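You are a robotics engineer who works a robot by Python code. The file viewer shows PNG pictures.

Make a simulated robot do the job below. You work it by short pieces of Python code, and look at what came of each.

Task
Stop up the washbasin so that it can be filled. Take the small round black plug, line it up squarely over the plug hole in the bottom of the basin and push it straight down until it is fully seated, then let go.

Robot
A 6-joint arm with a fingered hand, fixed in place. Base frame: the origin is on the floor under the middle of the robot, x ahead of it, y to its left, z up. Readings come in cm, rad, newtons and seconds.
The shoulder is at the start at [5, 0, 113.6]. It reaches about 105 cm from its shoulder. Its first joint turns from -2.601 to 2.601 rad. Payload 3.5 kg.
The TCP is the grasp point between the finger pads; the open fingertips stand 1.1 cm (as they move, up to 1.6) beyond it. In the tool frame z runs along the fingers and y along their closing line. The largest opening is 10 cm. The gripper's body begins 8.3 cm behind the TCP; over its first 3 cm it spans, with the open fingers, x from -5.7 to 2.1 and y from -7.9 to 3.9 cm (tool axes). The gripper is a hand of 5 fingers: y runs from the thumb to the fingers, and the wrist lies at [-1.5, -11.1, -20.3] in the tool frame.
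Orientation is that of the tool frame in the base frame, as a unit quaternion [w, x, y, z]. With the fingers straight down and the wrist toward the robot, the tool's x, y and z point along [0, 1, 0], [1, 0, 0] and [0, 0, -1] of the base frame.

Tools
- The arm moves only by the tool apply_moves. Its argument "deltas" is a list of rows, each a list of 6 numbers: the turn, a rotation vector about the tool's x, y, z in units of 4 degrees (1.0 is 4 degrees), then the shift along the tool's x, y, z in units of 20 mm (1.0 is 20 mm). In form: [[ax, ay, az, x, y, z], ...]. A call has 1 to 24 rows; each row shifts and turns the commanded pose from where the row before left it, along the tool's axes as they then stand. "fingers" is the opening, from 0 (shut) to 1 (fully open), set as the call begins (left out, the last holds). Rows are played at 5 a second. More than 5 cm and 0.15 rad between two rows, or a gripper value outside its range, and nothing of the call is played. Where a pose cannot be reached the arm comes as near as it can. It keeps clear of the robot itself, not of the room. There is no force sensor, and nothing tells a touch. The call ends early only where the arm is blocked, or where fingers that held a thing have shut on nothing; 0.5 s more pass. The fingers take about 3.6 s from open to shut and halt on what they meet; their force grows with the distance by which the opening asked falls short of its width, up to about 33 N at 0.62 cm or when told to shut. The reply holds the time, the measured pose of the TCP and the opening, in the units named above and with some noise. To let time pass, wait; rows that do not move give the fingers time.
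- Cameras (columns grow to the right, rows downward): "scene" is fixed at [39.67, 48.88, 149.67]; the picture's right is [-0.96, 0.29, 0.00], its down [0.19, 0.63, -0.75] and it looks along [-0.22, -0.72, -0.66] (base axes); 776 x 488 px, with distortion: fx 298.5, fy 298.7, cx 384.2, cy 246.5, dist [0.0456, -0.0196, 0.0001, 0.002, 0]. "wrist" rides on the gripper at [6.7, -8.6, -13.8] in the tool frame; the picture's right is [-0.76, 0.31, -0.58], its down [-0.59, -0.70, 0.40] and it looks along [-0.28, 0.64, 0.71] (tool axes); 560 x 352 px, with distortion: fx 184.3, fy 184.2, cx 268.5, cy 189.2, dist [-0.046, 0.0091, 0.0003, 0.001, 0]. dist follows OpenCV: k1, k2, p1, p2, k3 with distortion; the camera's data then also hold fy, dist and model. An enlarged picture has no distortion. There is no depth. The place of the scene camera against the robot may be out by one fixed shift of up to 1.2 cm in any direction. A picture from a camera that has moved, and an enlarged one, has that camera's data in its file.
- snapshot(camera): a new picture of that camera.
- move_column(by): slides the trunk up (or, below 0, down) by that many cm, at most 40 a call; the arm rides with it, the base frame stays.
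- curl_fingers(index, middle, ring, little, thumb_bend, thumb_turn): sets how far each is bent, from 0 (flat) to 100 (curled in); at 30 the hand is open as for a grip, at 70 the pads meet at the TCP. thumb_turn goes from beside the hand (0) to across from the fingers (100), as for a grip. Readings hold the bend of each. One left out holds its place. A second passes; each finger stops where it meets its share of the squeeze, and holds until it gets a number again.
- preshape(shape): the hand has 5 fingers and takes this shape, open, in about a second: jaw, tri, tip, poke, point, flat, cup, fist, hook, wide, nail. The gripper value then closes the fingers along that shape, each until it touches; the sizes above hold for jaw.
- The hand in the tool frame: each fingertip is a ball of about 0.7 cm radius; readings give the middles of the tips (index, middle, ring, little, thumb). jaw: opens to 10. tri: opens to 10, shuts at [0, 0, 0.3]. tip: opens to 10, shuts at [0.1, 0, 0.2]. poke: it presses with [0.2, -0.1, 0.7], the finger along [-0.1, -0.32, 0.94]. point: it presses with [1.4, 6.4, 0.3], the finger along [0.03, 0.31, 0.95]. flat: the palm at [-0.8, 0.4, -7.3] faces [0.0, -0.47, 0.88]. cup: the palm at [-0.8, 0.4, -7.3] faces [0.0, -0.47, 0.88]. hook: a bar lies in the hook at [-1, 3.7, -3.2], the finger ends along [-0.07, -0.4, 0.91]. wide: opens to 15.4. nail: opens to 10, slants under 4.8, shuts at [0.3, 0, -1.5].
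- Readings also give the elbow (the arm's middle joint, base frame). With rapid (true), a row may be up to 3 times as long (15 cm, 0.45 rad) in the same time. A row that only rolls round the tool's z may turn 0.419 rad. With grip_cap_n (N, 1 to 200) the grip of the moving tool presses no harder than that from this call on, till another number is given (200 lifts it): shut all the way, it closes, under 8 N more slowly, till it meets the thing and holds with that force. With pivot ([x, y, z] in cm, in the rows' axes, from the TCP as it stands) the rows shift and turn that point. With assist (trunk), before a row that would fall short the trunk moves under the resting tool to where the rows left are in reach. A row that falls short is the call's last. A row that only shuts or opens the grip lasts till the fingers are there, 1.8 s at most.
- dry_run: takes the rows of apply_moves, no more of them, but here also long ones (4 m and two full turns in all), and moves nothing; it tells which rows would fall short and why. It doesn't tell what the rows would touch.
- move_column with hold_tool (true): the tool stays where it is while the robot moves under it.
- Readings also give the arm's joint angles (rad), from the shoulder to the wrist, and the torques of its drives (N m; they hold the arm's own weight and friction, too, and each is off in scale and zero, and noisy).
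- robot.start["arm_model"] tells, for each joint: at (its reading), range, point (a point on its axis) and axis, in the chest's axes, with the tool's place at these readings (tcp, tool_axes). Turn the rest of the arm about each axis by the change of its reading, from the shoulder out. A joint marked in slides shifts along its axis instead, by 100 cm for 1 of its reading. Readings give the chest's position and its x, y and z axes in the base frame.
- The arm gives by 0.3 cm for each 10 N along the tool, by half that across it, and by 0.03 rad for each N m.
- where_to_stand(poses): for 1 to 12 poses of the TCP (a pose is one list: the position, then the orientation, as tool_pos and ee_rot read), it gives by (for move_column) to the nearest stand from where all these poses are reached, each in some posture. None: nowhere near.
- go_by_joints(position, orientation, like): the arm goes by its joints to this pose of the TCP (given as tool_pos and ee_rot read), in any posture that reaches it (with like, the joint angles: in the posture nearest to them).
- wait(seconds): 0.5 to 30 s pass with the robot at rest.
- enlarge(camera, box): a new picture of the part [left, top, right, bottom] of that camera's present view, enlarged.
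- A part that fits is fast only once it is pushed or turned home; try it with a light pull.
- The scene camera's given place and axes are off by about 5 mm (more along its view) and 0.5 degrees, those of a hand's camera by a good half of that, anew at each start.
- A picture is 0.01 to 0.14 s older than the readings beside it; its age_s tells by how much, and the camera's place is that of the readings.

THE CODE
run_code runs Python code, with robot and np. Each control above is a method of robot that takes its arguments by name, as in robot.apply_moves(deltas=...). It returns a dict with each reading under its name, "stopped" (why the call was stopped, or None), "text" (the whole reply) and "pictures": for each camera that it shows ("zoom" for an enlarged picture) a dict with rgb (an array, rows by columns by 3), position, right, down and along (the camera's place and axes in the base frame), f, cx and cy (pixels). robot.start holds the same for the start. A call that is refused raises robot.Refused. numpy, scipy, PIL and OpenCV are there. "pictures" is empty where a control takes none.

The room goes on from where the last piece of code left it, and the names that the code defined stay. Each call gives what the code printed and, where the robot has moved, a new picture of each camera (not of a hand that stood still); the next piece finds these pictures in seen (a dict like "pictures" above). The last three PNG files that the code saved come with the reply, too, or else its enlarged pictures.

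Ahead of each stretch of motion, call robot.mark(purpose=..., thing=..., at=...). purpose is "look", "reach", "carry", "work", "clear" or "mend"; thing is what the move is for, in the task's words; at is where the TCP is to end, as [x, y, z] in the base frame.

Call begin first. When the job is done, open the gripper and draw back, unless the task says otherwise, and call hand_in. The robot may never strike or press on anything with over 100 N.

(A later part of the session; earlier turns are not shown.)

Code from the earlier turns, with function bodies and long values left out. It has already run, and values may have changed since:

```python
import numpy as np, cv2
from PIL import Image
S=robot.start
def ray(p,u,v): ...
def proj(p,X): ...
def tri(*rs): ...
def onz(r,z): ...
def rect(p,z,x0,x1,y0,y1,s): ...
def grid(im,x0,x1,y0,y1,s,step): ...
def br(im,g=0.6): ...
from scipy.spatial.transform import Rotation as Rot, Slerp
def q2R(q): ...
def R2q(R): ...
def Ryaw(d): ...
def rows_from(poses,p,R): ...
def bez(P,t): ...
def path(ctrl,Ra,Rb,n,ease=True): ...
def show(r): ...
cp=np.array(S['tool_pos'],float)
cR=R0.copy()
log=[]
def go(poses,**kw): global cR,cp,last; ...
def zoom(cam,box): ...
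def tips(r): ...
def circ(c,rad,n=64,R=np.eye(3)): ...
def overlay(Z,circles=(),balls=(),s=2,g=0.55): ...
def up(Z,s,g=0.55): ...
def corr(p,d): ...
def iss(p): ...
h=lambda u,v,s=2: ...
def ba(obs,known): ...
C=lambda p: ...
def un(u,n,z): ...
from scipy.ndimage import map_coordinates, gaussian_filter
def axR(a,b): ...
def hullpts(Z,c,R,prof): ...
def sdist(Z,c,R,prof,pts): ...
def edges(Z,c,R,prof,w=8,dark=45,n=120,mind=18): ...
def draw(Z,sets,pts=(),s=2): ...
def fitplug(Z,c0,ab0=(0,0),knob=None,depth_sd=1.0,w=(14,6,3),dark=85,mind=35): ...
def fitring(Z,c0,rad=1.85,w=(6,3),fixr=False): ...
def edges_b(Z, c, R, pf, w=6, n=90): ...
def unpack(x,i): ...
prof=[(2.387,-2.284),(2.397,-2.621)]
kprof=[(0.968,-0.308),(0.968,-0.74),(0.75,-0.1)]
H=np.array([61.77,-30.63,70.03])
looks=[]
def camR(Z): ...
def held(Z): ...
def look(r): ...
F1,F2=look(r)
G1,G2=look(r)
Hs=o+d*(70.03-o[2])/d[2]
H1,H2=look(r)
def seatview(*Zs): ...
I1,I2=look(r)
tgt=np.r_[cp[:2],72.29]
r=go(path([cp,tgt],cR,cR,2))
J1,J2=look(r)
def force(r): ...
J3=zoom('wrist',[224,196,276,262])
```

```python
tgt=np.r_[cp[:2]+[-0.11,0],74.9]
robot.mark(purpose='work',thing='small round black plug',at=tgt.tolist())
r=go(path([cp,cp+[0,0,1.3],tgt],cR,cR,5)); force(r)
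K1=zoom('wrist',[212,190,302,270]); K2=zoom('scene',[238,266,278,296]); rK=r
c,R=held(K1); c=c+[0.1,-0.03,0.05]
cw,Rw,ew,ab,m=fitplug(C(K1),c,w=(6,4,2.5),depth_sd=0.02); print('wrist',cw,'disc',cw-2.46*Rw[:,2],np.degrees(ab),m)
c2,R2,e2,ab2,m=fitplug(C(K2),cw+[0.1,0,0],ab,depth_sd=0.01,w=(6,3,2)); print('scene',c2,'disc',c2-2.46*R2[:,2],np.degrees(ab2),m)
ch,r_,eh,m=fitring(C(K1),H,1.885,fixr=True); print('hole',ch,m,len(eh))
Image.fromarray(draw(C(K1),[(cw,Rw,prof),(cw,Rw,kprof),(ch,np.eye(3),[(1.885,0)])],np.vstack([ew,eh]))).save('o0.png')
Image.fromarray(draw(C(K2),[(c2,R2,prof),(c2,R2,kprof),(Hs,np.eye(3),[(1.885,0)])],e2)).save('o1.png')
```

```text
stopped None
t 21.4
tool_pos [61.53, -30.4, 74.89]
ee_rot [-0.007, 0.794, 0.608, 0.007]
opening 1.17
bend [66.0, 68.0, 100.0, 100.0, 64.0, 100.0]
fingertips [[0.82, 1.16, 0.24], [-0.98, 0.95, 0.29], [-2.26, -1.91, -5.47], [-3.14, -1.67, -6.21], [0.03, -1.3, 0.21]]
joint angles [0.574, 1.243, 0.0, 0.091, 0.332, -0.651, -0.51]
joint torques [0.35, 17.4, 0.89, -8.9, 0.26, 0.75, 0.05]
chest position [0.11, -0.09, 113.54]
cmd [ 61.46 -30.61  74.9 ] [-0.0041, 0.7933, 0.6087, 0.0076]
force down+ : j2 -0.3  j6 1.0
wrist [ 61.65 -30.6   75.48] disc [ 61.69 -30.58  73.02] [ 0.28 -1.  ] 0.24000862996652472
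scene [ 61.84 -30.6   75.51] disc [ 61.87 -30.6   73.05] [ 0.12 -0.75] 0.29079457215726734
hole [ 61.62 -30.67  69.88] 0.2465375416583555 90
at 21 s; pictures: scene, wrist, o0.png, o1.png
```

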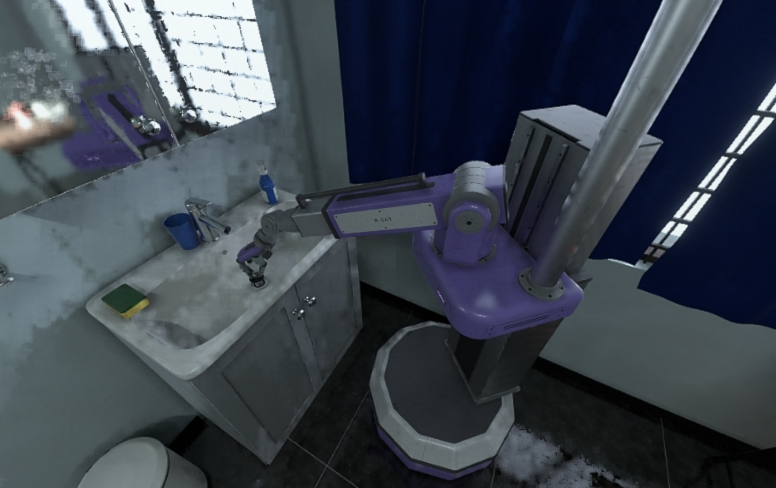

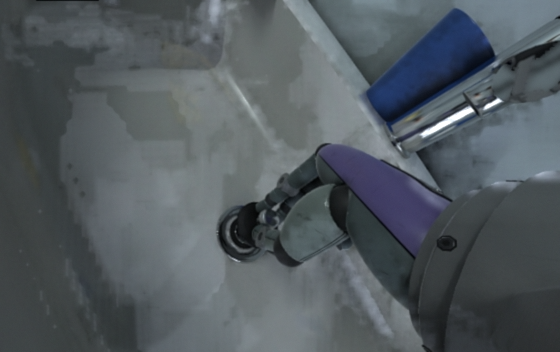

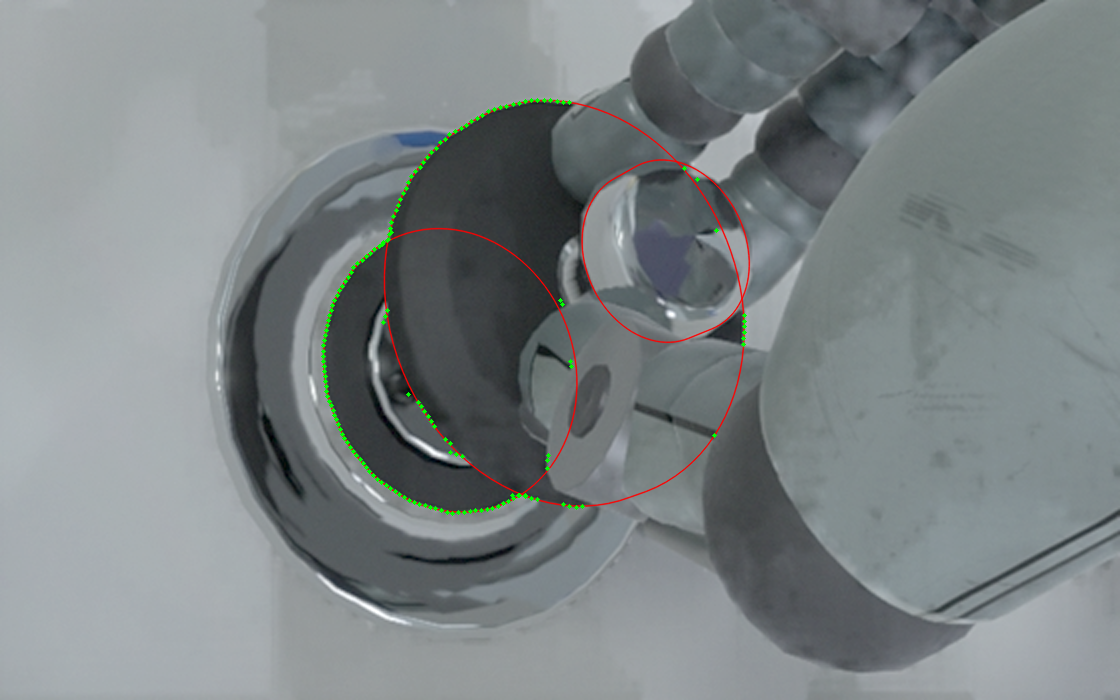

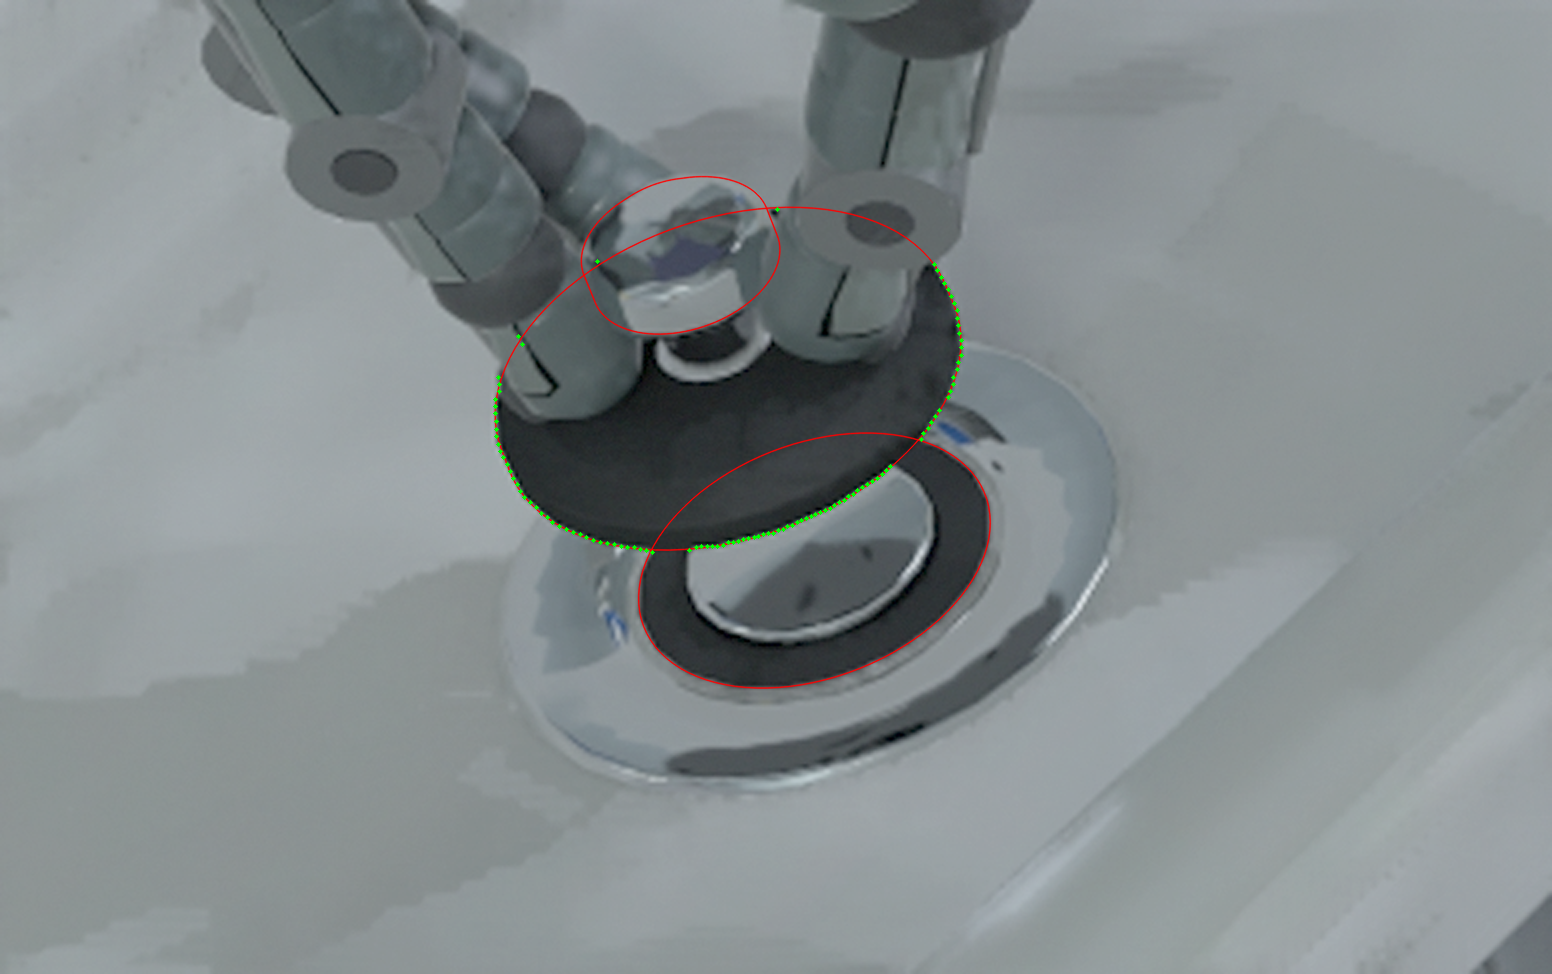

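```python
Zr=C(K1); c_cam=camR(Zr).T@(cw-Zr['position']); R_cam=camR(Zr).T@Rw
dR=axR(np.radians(-0.2),np.radians(0.85)); off=np.array([0.1,-0.2,-1.9])
tgt=np.r_[cp[:2]+[-0.05,-0.04],72.45]+(off-dR@off)*[1,1,0]
robot.mark(purpose='work',thing='small round black plug',at=[tgt[0],tgt[1],71.9])
r=go(path([cp,tgt+[0,0,1.3],tgt],cR,dR@cR,6)); force(r)
L1,L2=look(r); seatview(L2)
Zs=C(L2); Jm=np.stack([(proj(Zs,Hs+[0,0,2]+e)-proj(Zs,Hs+[0,0,2]))[0] for e in np.eye(3)],1); print(Jm)
```

```text
stopped None
t 22.9
tool_pos [61.59, -30.54, 72.34]
ee_rot [-0.007, 0.794, 0.608, 0.0]
opening 1.17
bend [66.0, 68.0, 100.0, 100.0, 64.0, 100.0]
fingertips [[0.82, 1.16, 0.24], [-0.98, 0.95, 0.29], [-2.26, -1.91, -5.47], [-3.14, -1.67, -6.21], [0.03, -1.3, 0.21]]
joint angles [0.571, 1.204, 0.0, 0.099, 0.328, -0.62, -0.515]
joint torques [0.28, 17.32, 0.45, -10.54, 0.19, 0.8, 0.09]
chest position [0.12, -0.09, 113.54]
cmd [ 61.44 -30.64  72.45] [-0.0072, 0.7934, 0.6087, 0.0006]
force down+ : j2 -0.2  j6 0.4
rigid-prediction knob [ 61.72 -30.6   73.11] disc [ 61.74 -30.59  70.65]
[[-47.39  -0.52 -12.84]
 [  9.83  32.6  -30.49]]
at 23 s; pictures: scene, wrist, o0.png, o1.png
```

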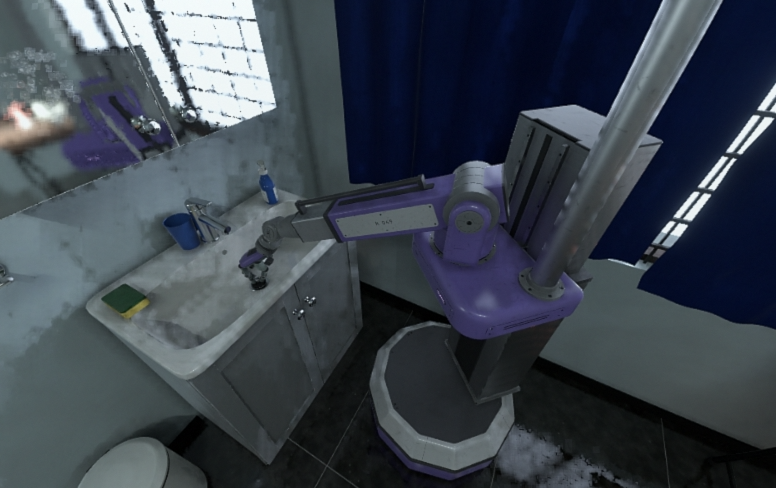

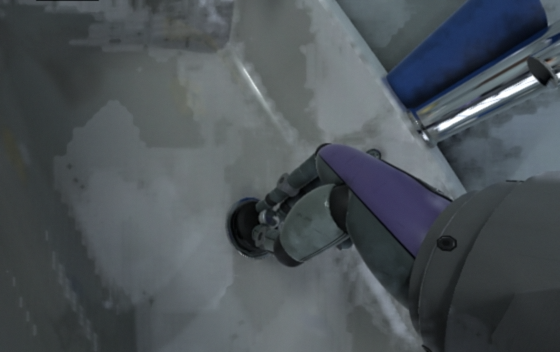

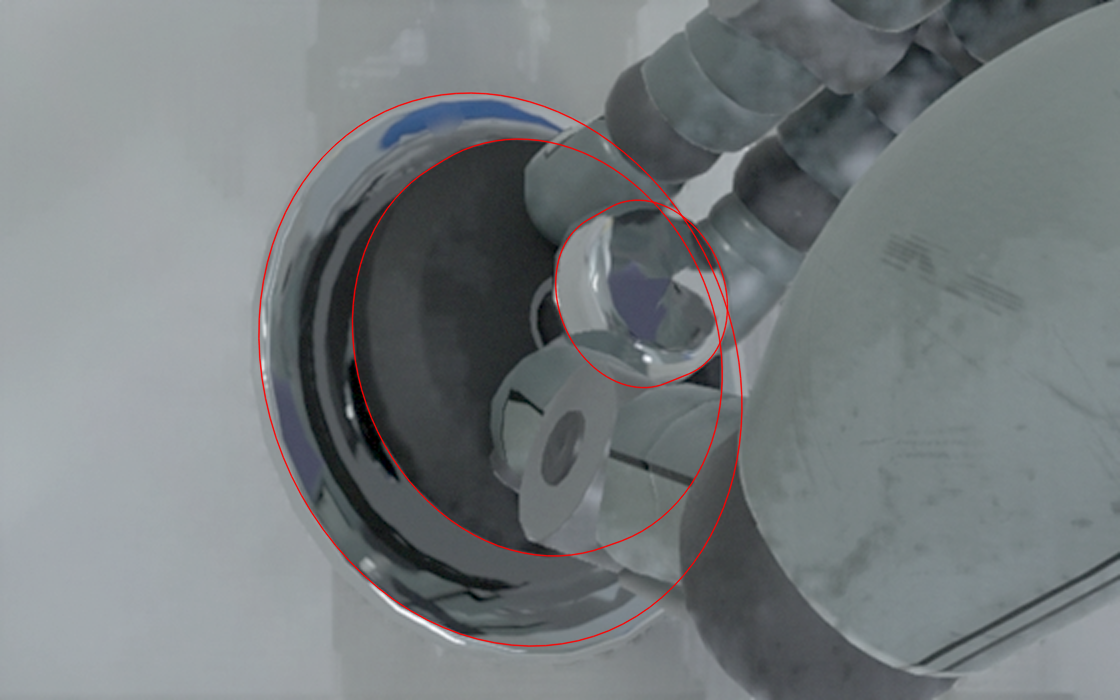

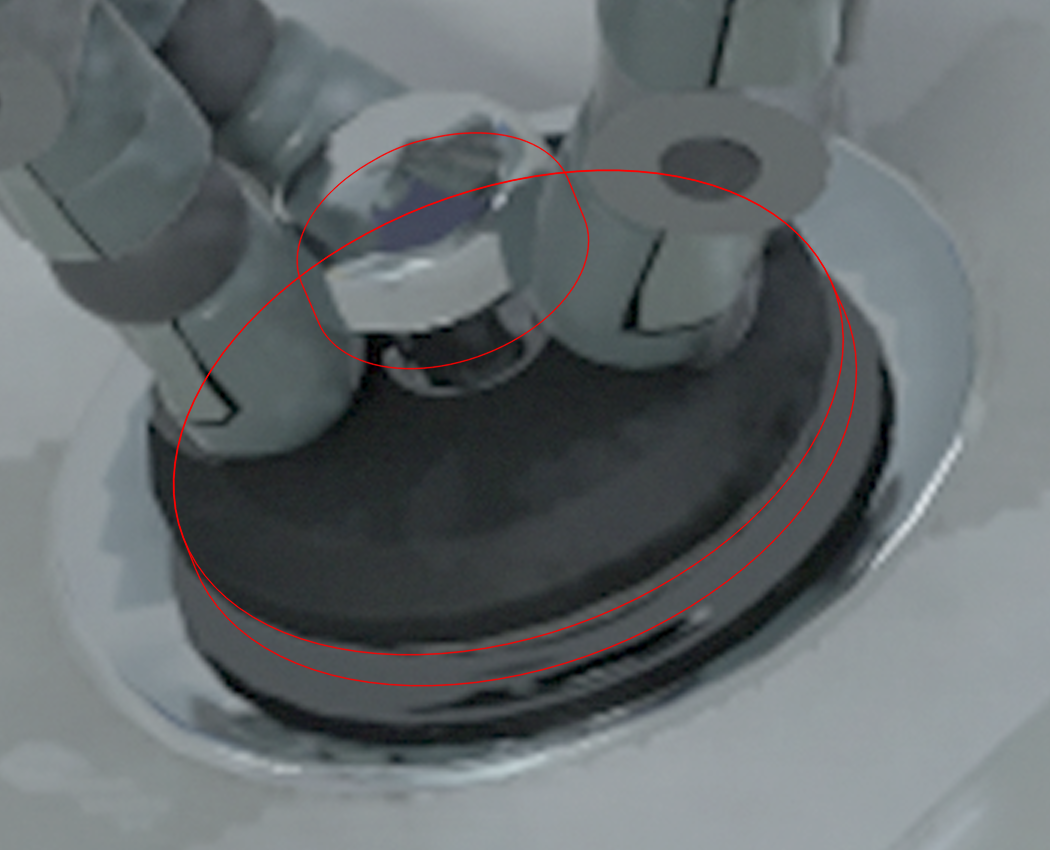

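```python
def gray(Z): return gaussian_filter(br(Z['rgb'],0.55).astype(np.float32).mean(2),0.8)
def match(Za,Zb,box,m=30):
    a,b=gray(Za),gray(Zb); l,t,r_,bt=box
    T=a[t:bt,l:r_]; Sx=b[t-m:bt+m,l-m:r_+m]
    c=cv2.matchTemplate(Sx,T,cv2.TM_CCOEFF_NORMED); y,x=np.unravel_index(c.argmax(),c.shape)
    f=lambda a,b,c_:0.5*(a-c_)/(a-2*b+c_)
    return np.array([x+f(*c[y,x-1:x+2])-m,y+f(*c[y-1:y+2,x])-m])
def track(Z):
    # relative to the first fully pressed picture H2, in pixels (about 48 per cm)
    print('   thumb',match(H2,Z,(450,185,503,222)),'knob',match(H2,Z,(345,225,415,280)))
for nm,Z in zip('FGIJL',(F2,G2,I2,J2,L2)): print(nm,end=''); track(Z)
steps=[]
def step(z,n=1,xy=(0,0),**kw):
    global cp,last
    tgt=np.r_[cp[:2]+xy,z]; poses=path([cp,tgt],cR,cR,n)
    r=robot.apply_moves(deltas=rows_from(poses,cp,cR),**kw); cp=tgt; last=r
    Z=zoom('scene',[238,266,278,296]); steps.append((z,r,Z))
    print('cmd',z,'t',r['t'],r['stopped'],r['tool_pos'],r['joint torques'],r['opening']); force(r); track(Z); return r,Z
for z in (72.28,72.12,71.98,71.8):
    r,Z=step(z)
    if r['stopped']: break
seatview(steps[-2][2],steps[-1][2])
```

```text
F   thumb [ 4.3  -1.34] knob [1.92 0.91]
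G   thumb [-0.02 -0.4 ] knob [ 0.12 -0.11]
I   thumb [-6.52 -1.97] knob [-6.2  -1.47]
J   thumb [-6.12 -4.81] knob [-5.83 -4.17]
L   thumb [ -6.74 -13.65] knob [ -5.07 -12.62]
cmd 72.28 t 23.2 None [61.57, -30.4, 72.33] [0.53, 16.7, 0.84, -10.54, 0.3, 0.85, 0.01] 1.17
force down+ : j2 0.8  j6 -0.1
   thumb [ -5.02 -12.21] knob [ -3.51 -10.95]
cmd 72.12 t 23.7 None [61.52, -30.42, 72.13] [0.53, 17.17, 0.49, -10.33, 0.29, 0.83, 0.04] 1.17
force down+ : j2 0.0  j6 0.1
   thumb [-3.71 -5.7 ] knob [-2.   -4.81]
cmd 71.98 t 24.4 None [61.64, -30.35, 71.94] [-0.28, 16.89, 0.48, -10.51, 0.24, 0.85, 0.05] 1.17
force down+ : j2 0.5  j6 -0.1
   thumb [-0.51 -1.25] knob [ 1.08 -0.42]
cmd 71.8 t 24.9 None [61.49, -30.39, 71.92] [0.68, 15.14, 0.32, -9.37, 0.14, 0.54, -0.01] 1.13
force down+ : j2 3.2  j6 3.3
   thumb [-0.7   5.28] knob [1.75 4.3 ]
at 25 s; pictures: scene, wrist, o1.png
```

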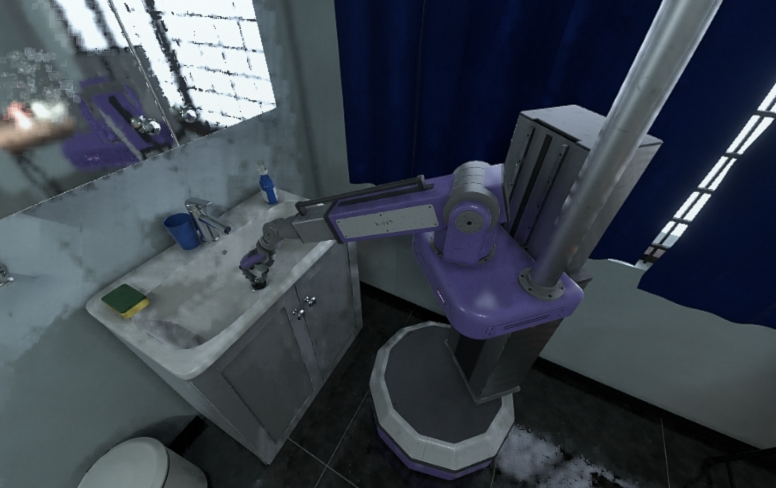

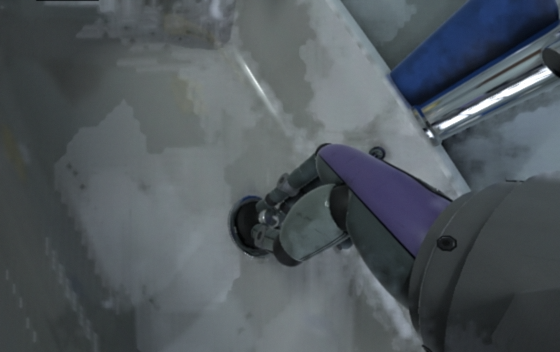

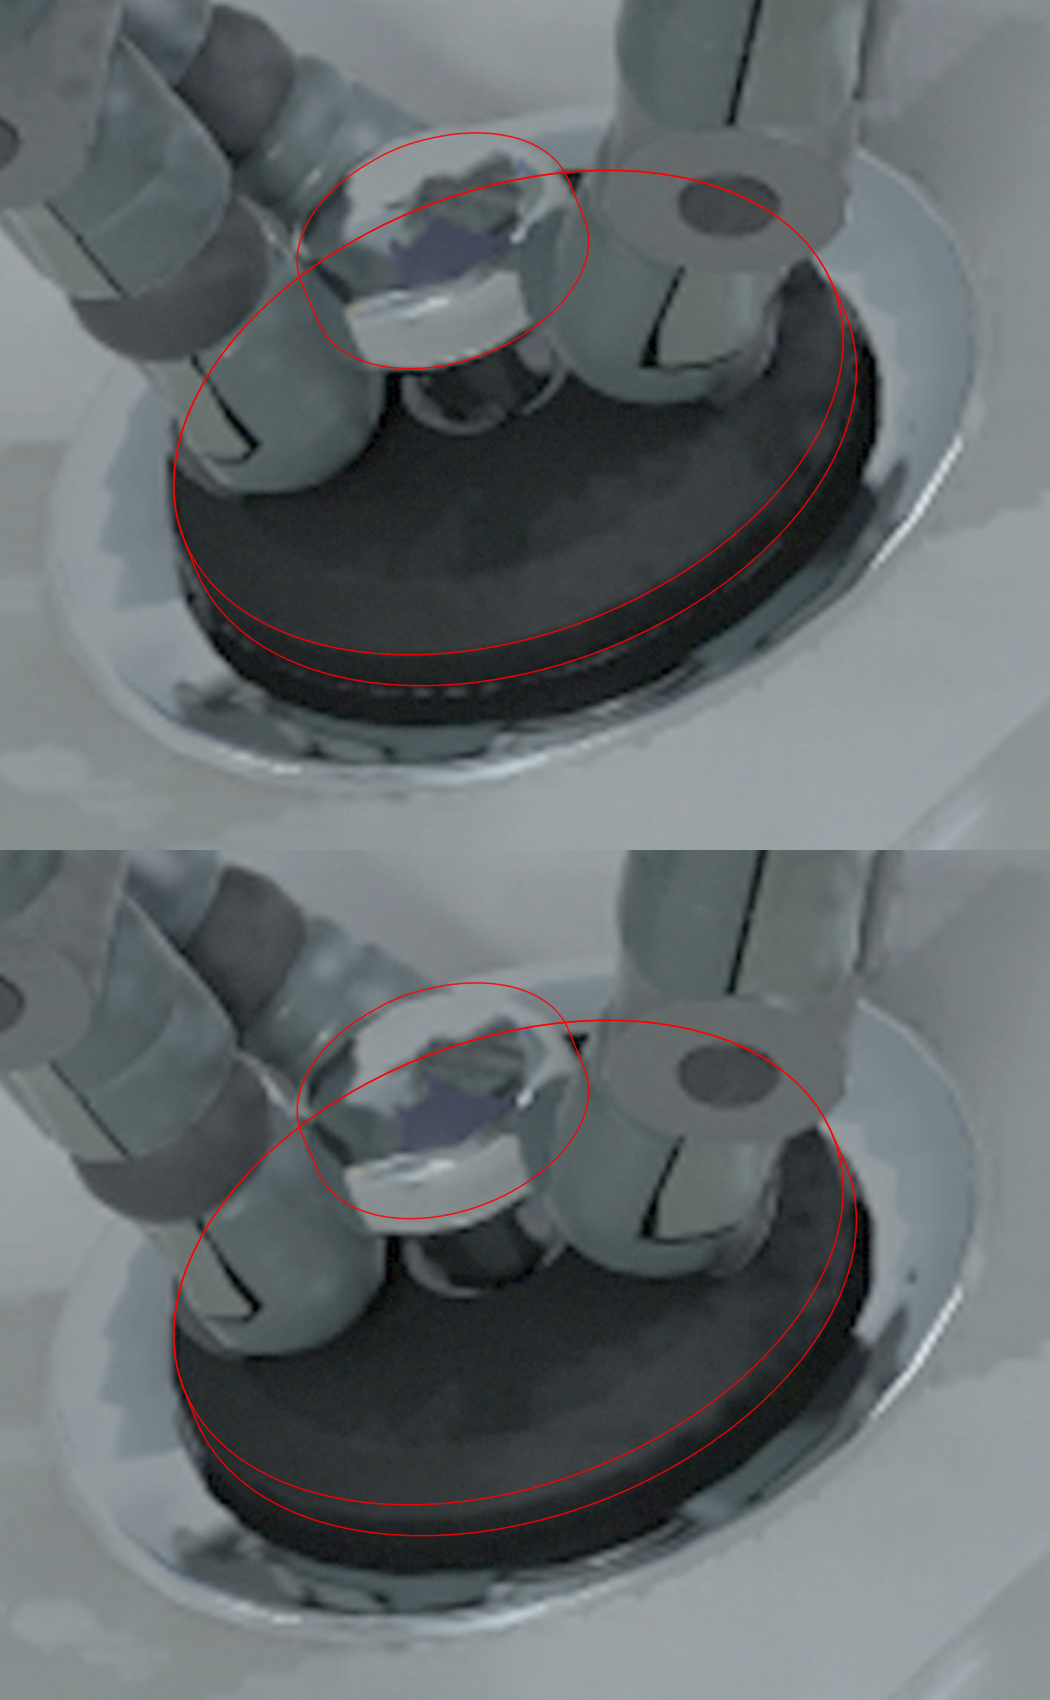

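```python
r,Z=step(71.88,2,xy=(0.0,-0.14))
M1,M2=look(r); seatview(M2)
```

```text
cmd 71.88 t 25.5 None [61.41, -30.5, 71.92] [1.78, 17.03, 0.84, -8.32, -0.01, 0.73, -0.03] 1.13
force down+ : j2 0.3  j6 1.2
   thumb [-0.84  3.89] knob [1.72 2.75]
rigid-prediction knob [ 61.75 -30.58  72.7 ] disc [ 61.76 -30.58  70.24]
at 26 s; pictures: scene, wrist, o0.png, o1.png
```

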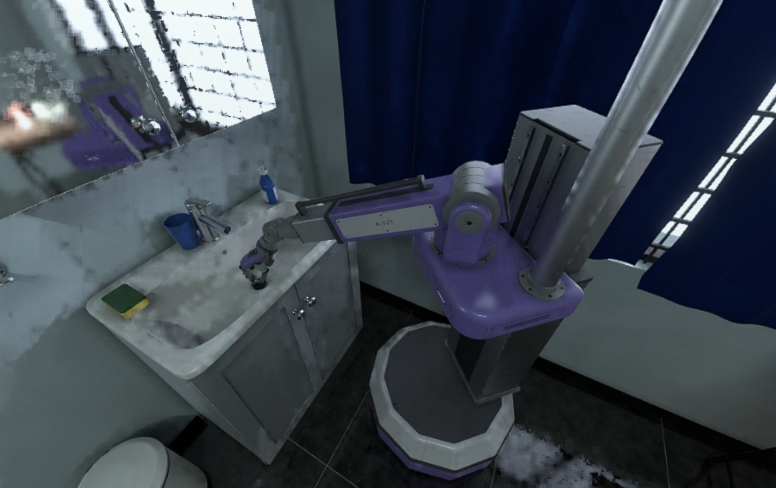

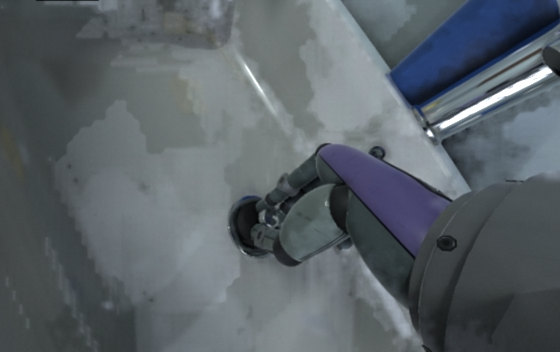

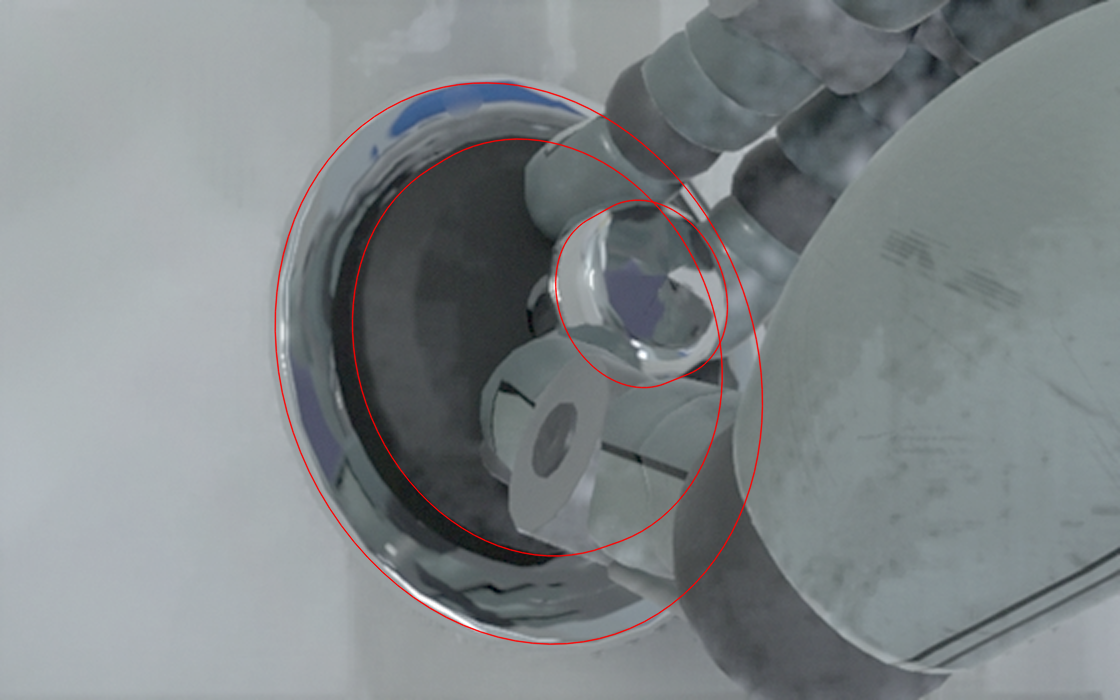

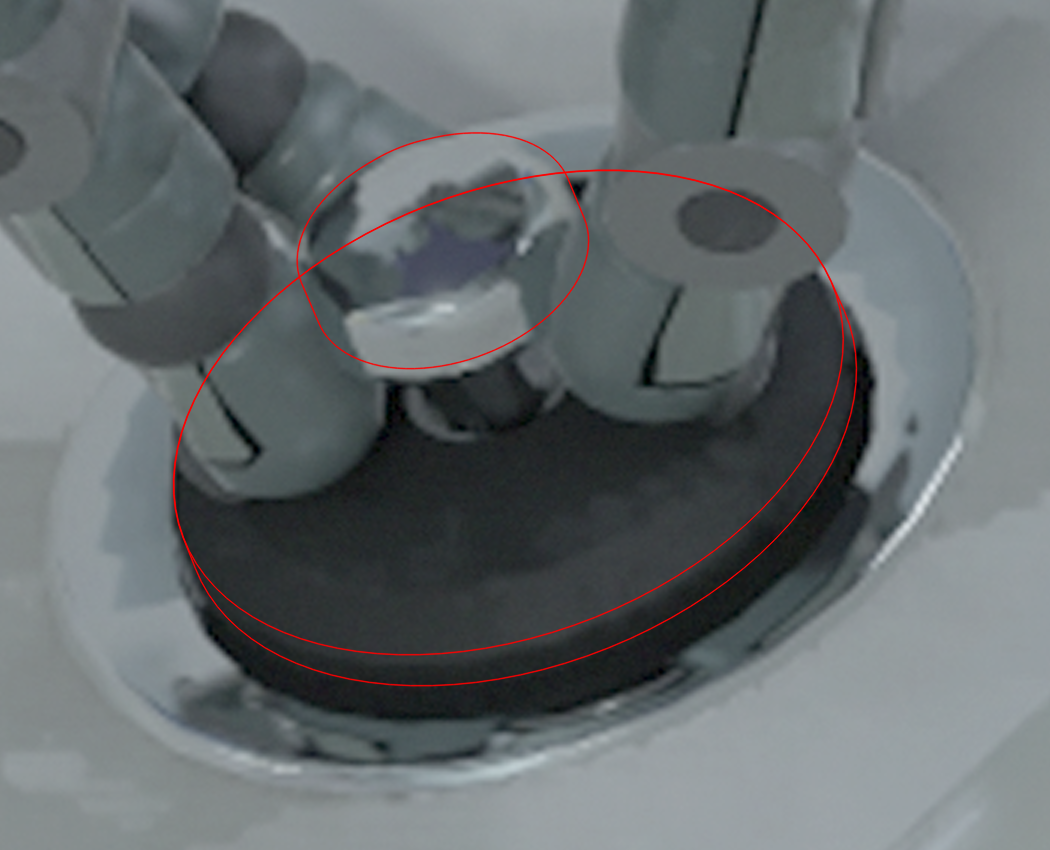

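```python
AM=S['arm_model']
def jac(q):
    R=np.eye(3); t=np.zeros(3); ax=[]; pt=[]
    for i in range(7):
        a=np.array(AM['axis'][i]); p=np.array(AM['point'][i]); d=q[i]-AM['at'][i]
        ax.append(R@a); pt.append(R@p+t)
        if AM['slides'][i]: t=t+R@a*100*d
        elif np.linalg.norm(a)>0:
            Ri=Rot.from_rotvec(a*d).as_matrix(); t=t+R@(p-Ri@p); R=R@Ri
    tcp=R@np.array(AM['tcp'])+t; P=tcp+[0.1,-0.2,-1.9]
    return np.array([ax[i] if AM['slides'][i] else np.cross(ax[i],(P-pt[i])/100) for i in range(7)]),tcp
free=[looks[-2][2]]+[s_[1] for s_ in steps[:3]]
base=np.mean([f['joint torques'] for f in free],0); print(base)
sig=np.array([.35,.35,1,.3,.05,.05,.04])
def wrench(r):
    J,tcp=jac(r['joint angles']); d=np.array(r['joint torques'])-base
    F=np.linalg.lstsq(J/sig[:,None],d/sig,rcond=None)[0]
    print('t',r['t'],'hand pushes with',F,'resid',(d-J@F)/sig,'fk',tcp)
for r_ in log[5:11]: wrench(r_)
for s_ in steps: wrench(s_[1])
```

```text
[  0.27  17.02   0.56 -10.48   0.26   0.83   0.05]
t 15.7 hand pushes with [ 0.96 -0.7  -6.66] resid [-2.13 -0.06  0.34 -0.31 -1.46  0.45  1.41] fk [ 61.63 -30.37 -41.48]
t 17.1 hand pushes with [  1.62   1.05 -17.11] resid [-0.88  0.6  -0.11  0.17 -1.27 -0.11  2.29] fk [ 61.72 -30.49 -41.59]
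t 18.1 hand pushes with [  0.54   2.06 -26.29] resid [ 1.14 -1.66  0.31 -0.65  0.81  0.81  0.31] fk [ 61.69 -30.49 -41.69]
t 19.5 hand pushes with [0.09 0.02 0.56] resid [-1.53  1.62 -0.22  0.58 -1.28 -0.68  0.62] fk [ 61.68 -30.27 -41.44]
t 20.0 hand pushes with [-0.47  0.03  0.11] resid [-0.69  2.46  0.12  1.09 -1.47 -1.25  2.01] fk [ 61.57 -30.18 -41.26]
t 21.4 hand pushes with [ 0.79 -0.06 -1.39] resid [ 0.84  2.83  0.33  1.57 -0.14 -1.85 -0.  ] fk [ 61.63 -30.37 -38.59]
t 23.2 hand pushes with [ 0.03  0.01 -0.04] resid [ 0.8  -0.86  0.28 -0.32  0.85  0.35 -0.95] fk [ 61.47 -30.35 -41.09]
t 23.7 hand pushes with [0.1  0.01 0.01] resid [ 0.87  0.32 -0.07  0.27  0.44 -0.34 -0.26] fk [ 61.39 -30.32 -41.27]
t 24.4 hand pushes with [ 0.09  0.06 -0.07] resid [-1.38 -0.3  -0.08 -0.32 -0.6   0.39 -0.03] fk [ 61.55 -30.4  -41.44]
t 24.9 hand pushes with [-0.09 -0.04 -3.  ] resid [ 1.04  0.2  -0.24  0.23  0.69 -0.31 -0.73] fk [ 61.52 -30.37 -41.54]
t 25.5 hand pushes with [ 0.02 -1.35 -2.39] resid [ 2.18  3.48  0.28  1.98  0.41 -2.42 -0.14] fk [ 61.44 -30.38 -41.57]
at 26 s; pictures: none, as the robot has not moved
```

```python
r,Z=step(72.0,2); wrench(r)
N1,N2=look(r); seatview(N2)
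```

```text
cmd 72.0 t 26.0 None [61.46, -30.77, 72.0] [0.29, 17.51, 0.52, -10.09, 0.28, 0.76, 0.08] 1.12
force down+ : j2 -0.5  j6 0.9
   thumb [-0.41 -1.19] knob [ 2.22 -1.63]
t 26.0 hand pushes with [ 0.19  0.19 -0.19] resid [ 0.55  1.68 -0.04  0.89 -0.25 -1.06  0.56] fk [ 61.45 -30.55 -41.44]
rigid-prediction knob [ 61.77 -30.77  72.68] disc [ 61.79 -30.76  70.22]
at 26 s; pictures: scene, wrist, o0.png, o1.png
```

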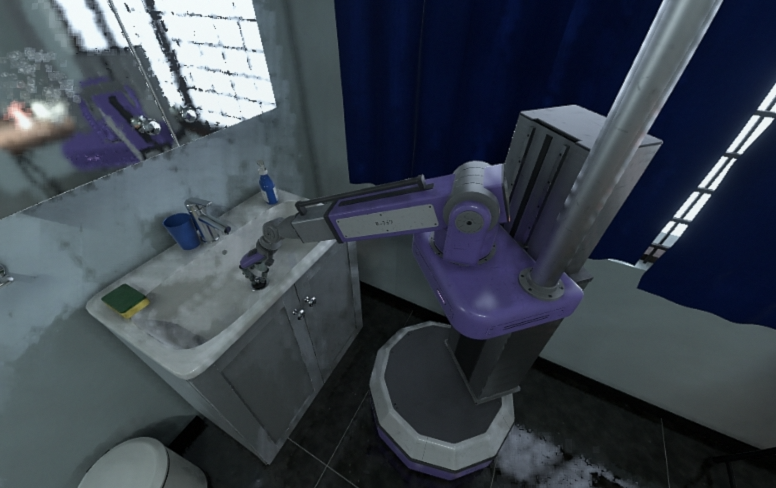

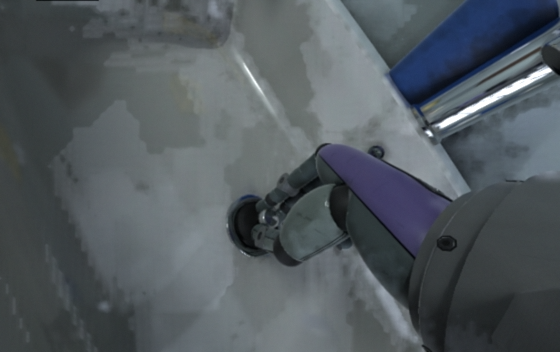

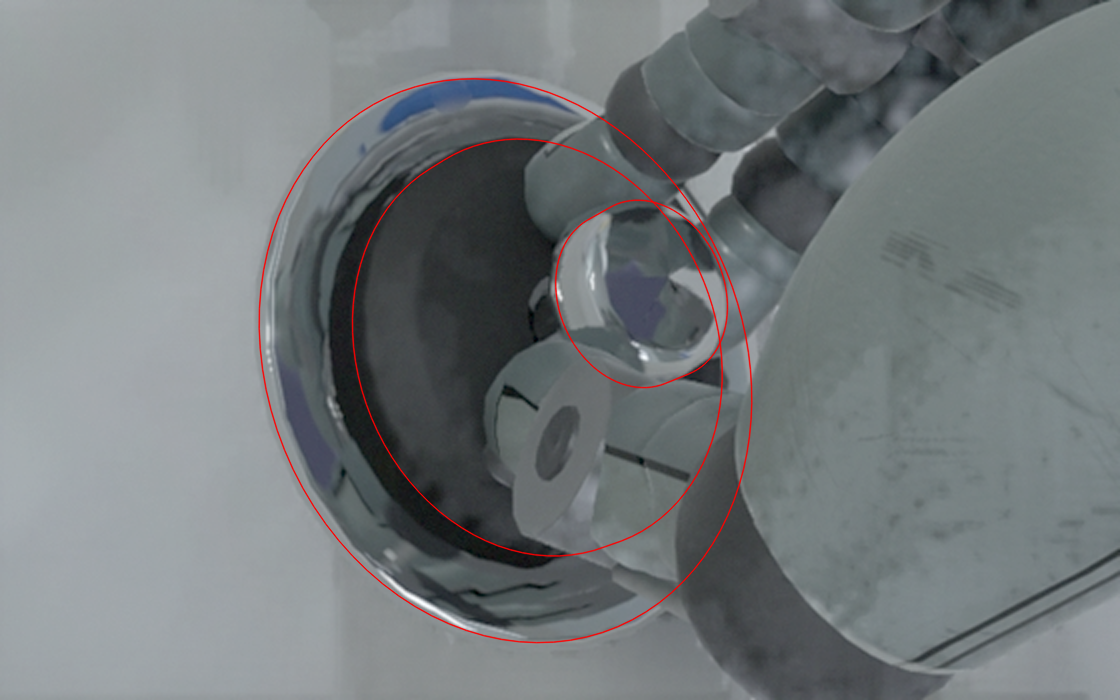

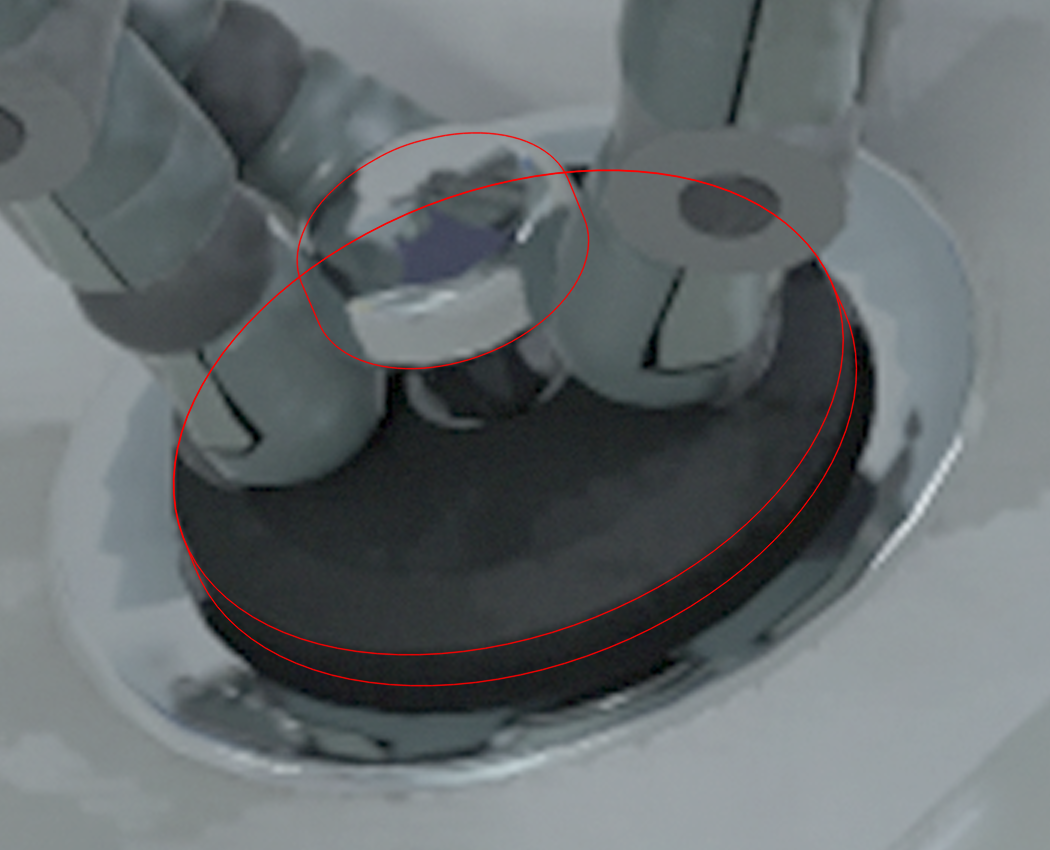

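```python
robot.mark(purpose='work',thing='small round black plug',at=[cp[0],cp[1],71.8])
r,Z=step(71.1,5); wrench(r)
if not r['stopped']:
    r,Z=step(70.15,5); wrench(r)
show(r)
O1,O2=look(r); seatview(steps[-2][2],O2)
```

```text
cmd 71.1 t 27.1 None [61.46, -30.77, 71.98] [0.1, 5.84, 0.46, -2.31, -0.47, -0.46, -0.05] 1.13
force down+ : j2 17.8  j6 14.1
   thumb [-0.42 -2.68] knob [ 2.08 -3.72]
t 27.1 hand pushes with [  1.59  -0.5  -18.34] resid [ 0.15 -0.24 -0.1  -0.1  -0.17  0.16  0.94] fk [ 61.59 -30.47 -41.69]
cmd 70.15 t 28.2 None [61.43, -30.77, 71.95] [0.18, -7.67, 0.72, 5.81, -1.62, -2.12, -0.23] 1.22
force down+ : j2 38.9  j6 32.2
   thumb [ 0.82 -2.15] knob [ 2.47 -3.75]
t 28.2 hand pushes with [  1.48  -1.67 -39.35] resid [-1.57 -0.78  0.16 -0.58 -1.2   0.79  1.89] fk [ 61.64 -30.68 -41.88]
stopped None
t 28.2
tool_pos [61.43, -30.77, 71.95]
ee_rot [-0.006, 0.794, 0.608, 0.0]
opening 1.22
bend [66.0, 69.0, 100.0, 100.0, 64.0, 100.0]
fingertips [[0.81, 1.25, 0.34], [-0.93, 0.95, 0.31], [-2.26, -1.91, -5.47], [-3.14, -1.67, -6.21], [0.06, -1.31, 0.12]]
joint angles [0.574, 1.194, 0.0, 0.105, 0.333, -0.611, -0.524]
joint torques [0.18, -7.67, 0.72, 5.81, -1.62, -2.12, -0.23]
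chest position [-0.3, 0.12, 113.69]
rigid-prediction knob [ 61.65 -30.79  72.68] disc [ 61.67 -30.8   70.22]
at 28 s; pictures: scene, wrist, o0.png, o1.png
```

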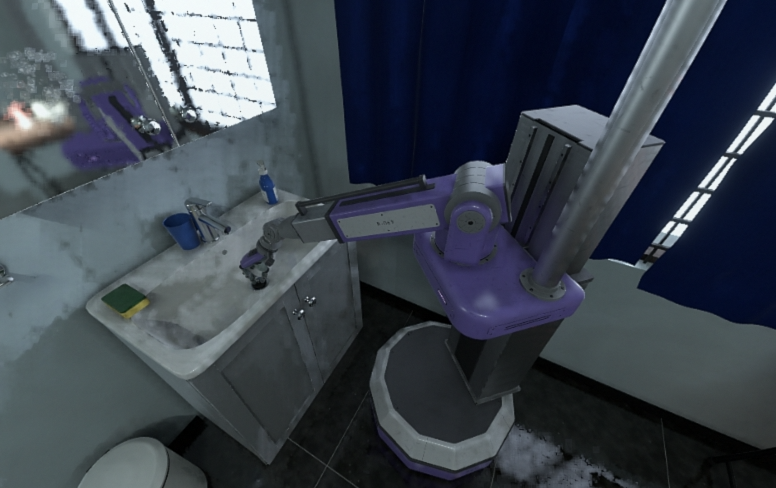

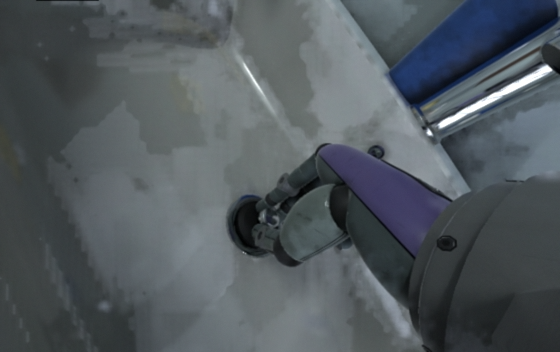

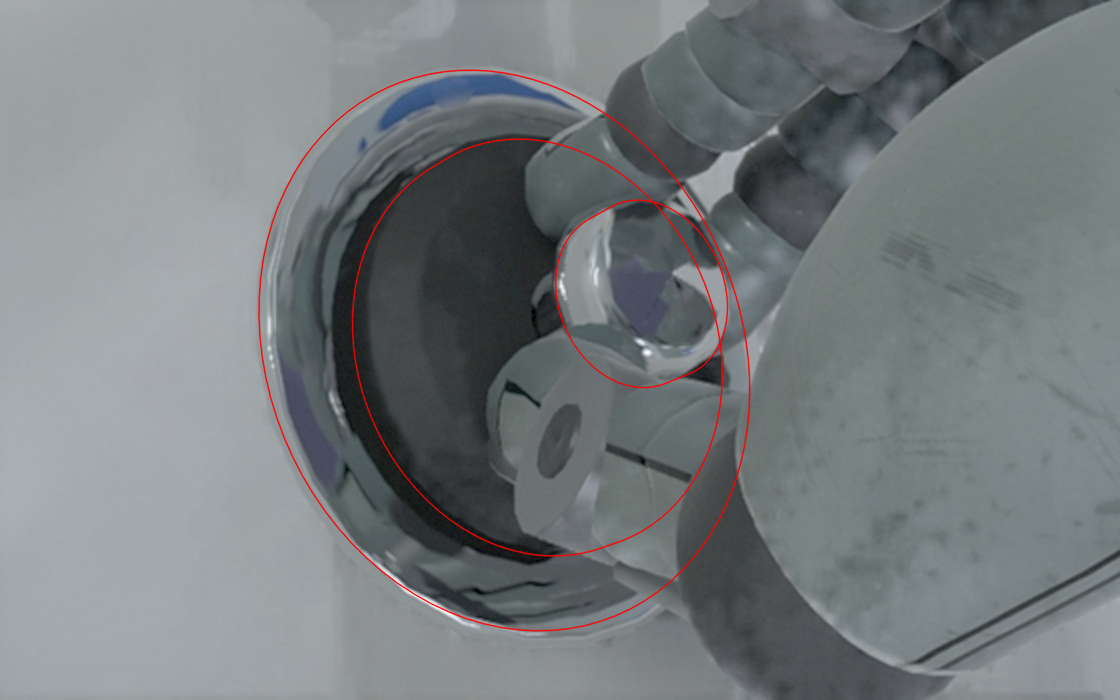

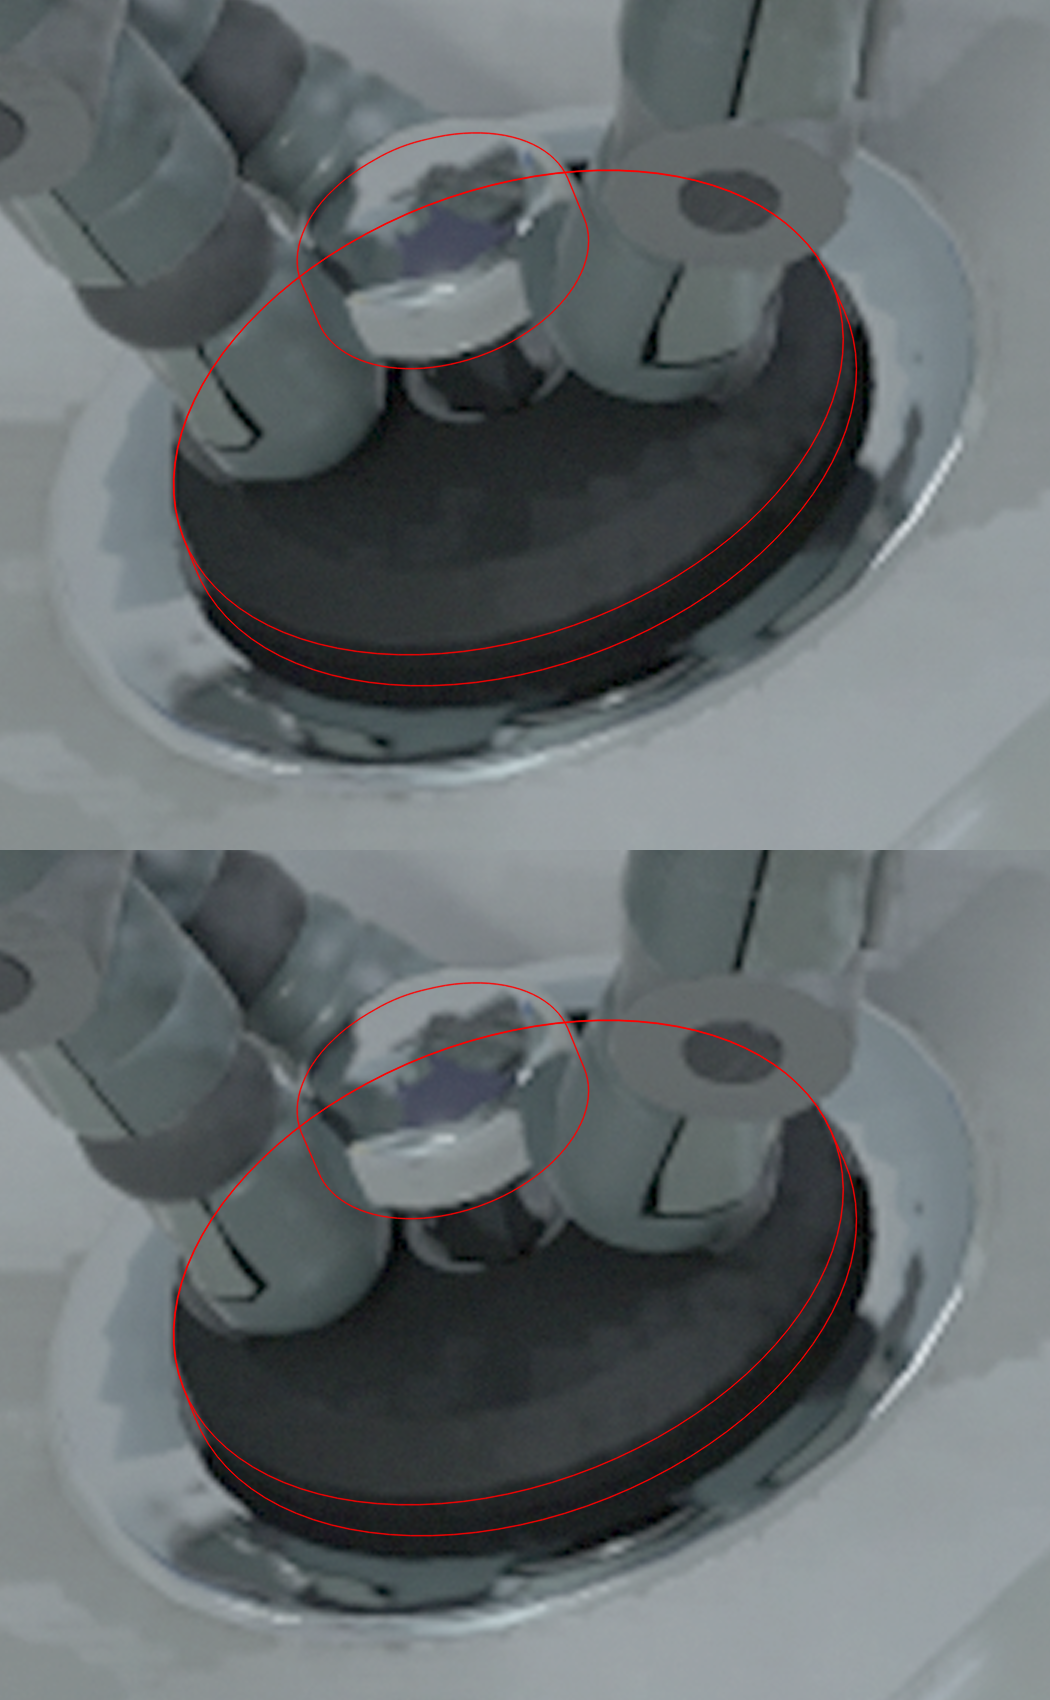

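```python
robot.mark(purpose='work',thing='small round black plug',at=[cp[0],cp[1],72.0])
r,Z=step(71.85,5); wrench(r)
r,Z=step(72.02,2); wrench(r)
P1,P2=look(r); seatview(steps[-2][2],P2)
```

```text
cmd 71.85 t 29.4 None [61.45, -30.77, 71.99] [0.13, 16.91, 0.64, -9.21, 0.17, 0.78, 0.11] 1.15
force down+ : j2 0.5  j6 0.7
   thumb [-0.37 -3.23] knob [ 1.98 -3.81]
t 29.4 hand pushes with [ 0.53 -0.21 -1.44] resid [-0.25  1.63  0.08  0.77 -1.   -0.86  1.77] fk [ 61.42 -30.52 -41.46]
cmd 72.02 t 30.2 None [61.66, -30.58, 72.13] [0.74, 17.77, 0.55, -10.41, 0.23, 0.79, 0.06] 1.14
force down+ : j2 -0.9  j6 0.5
   thumb [-2.5  -4.69] knob [-0.15 -5.  ]
t 30.2 hand pushes with [-0.21 -0.12  0.31] resid [ 0.98  1.71 -0.01  0.96 -0.01 -1.15  0.48] fk [ 61.42 -30.52 -41.46]
rigid-prediction knob [ 61.73 -30.76  72.65] disc [ 61.75 -30.76  70.19]
at 30 s; pictures: scene, wrist, o0.png, o1.png
```

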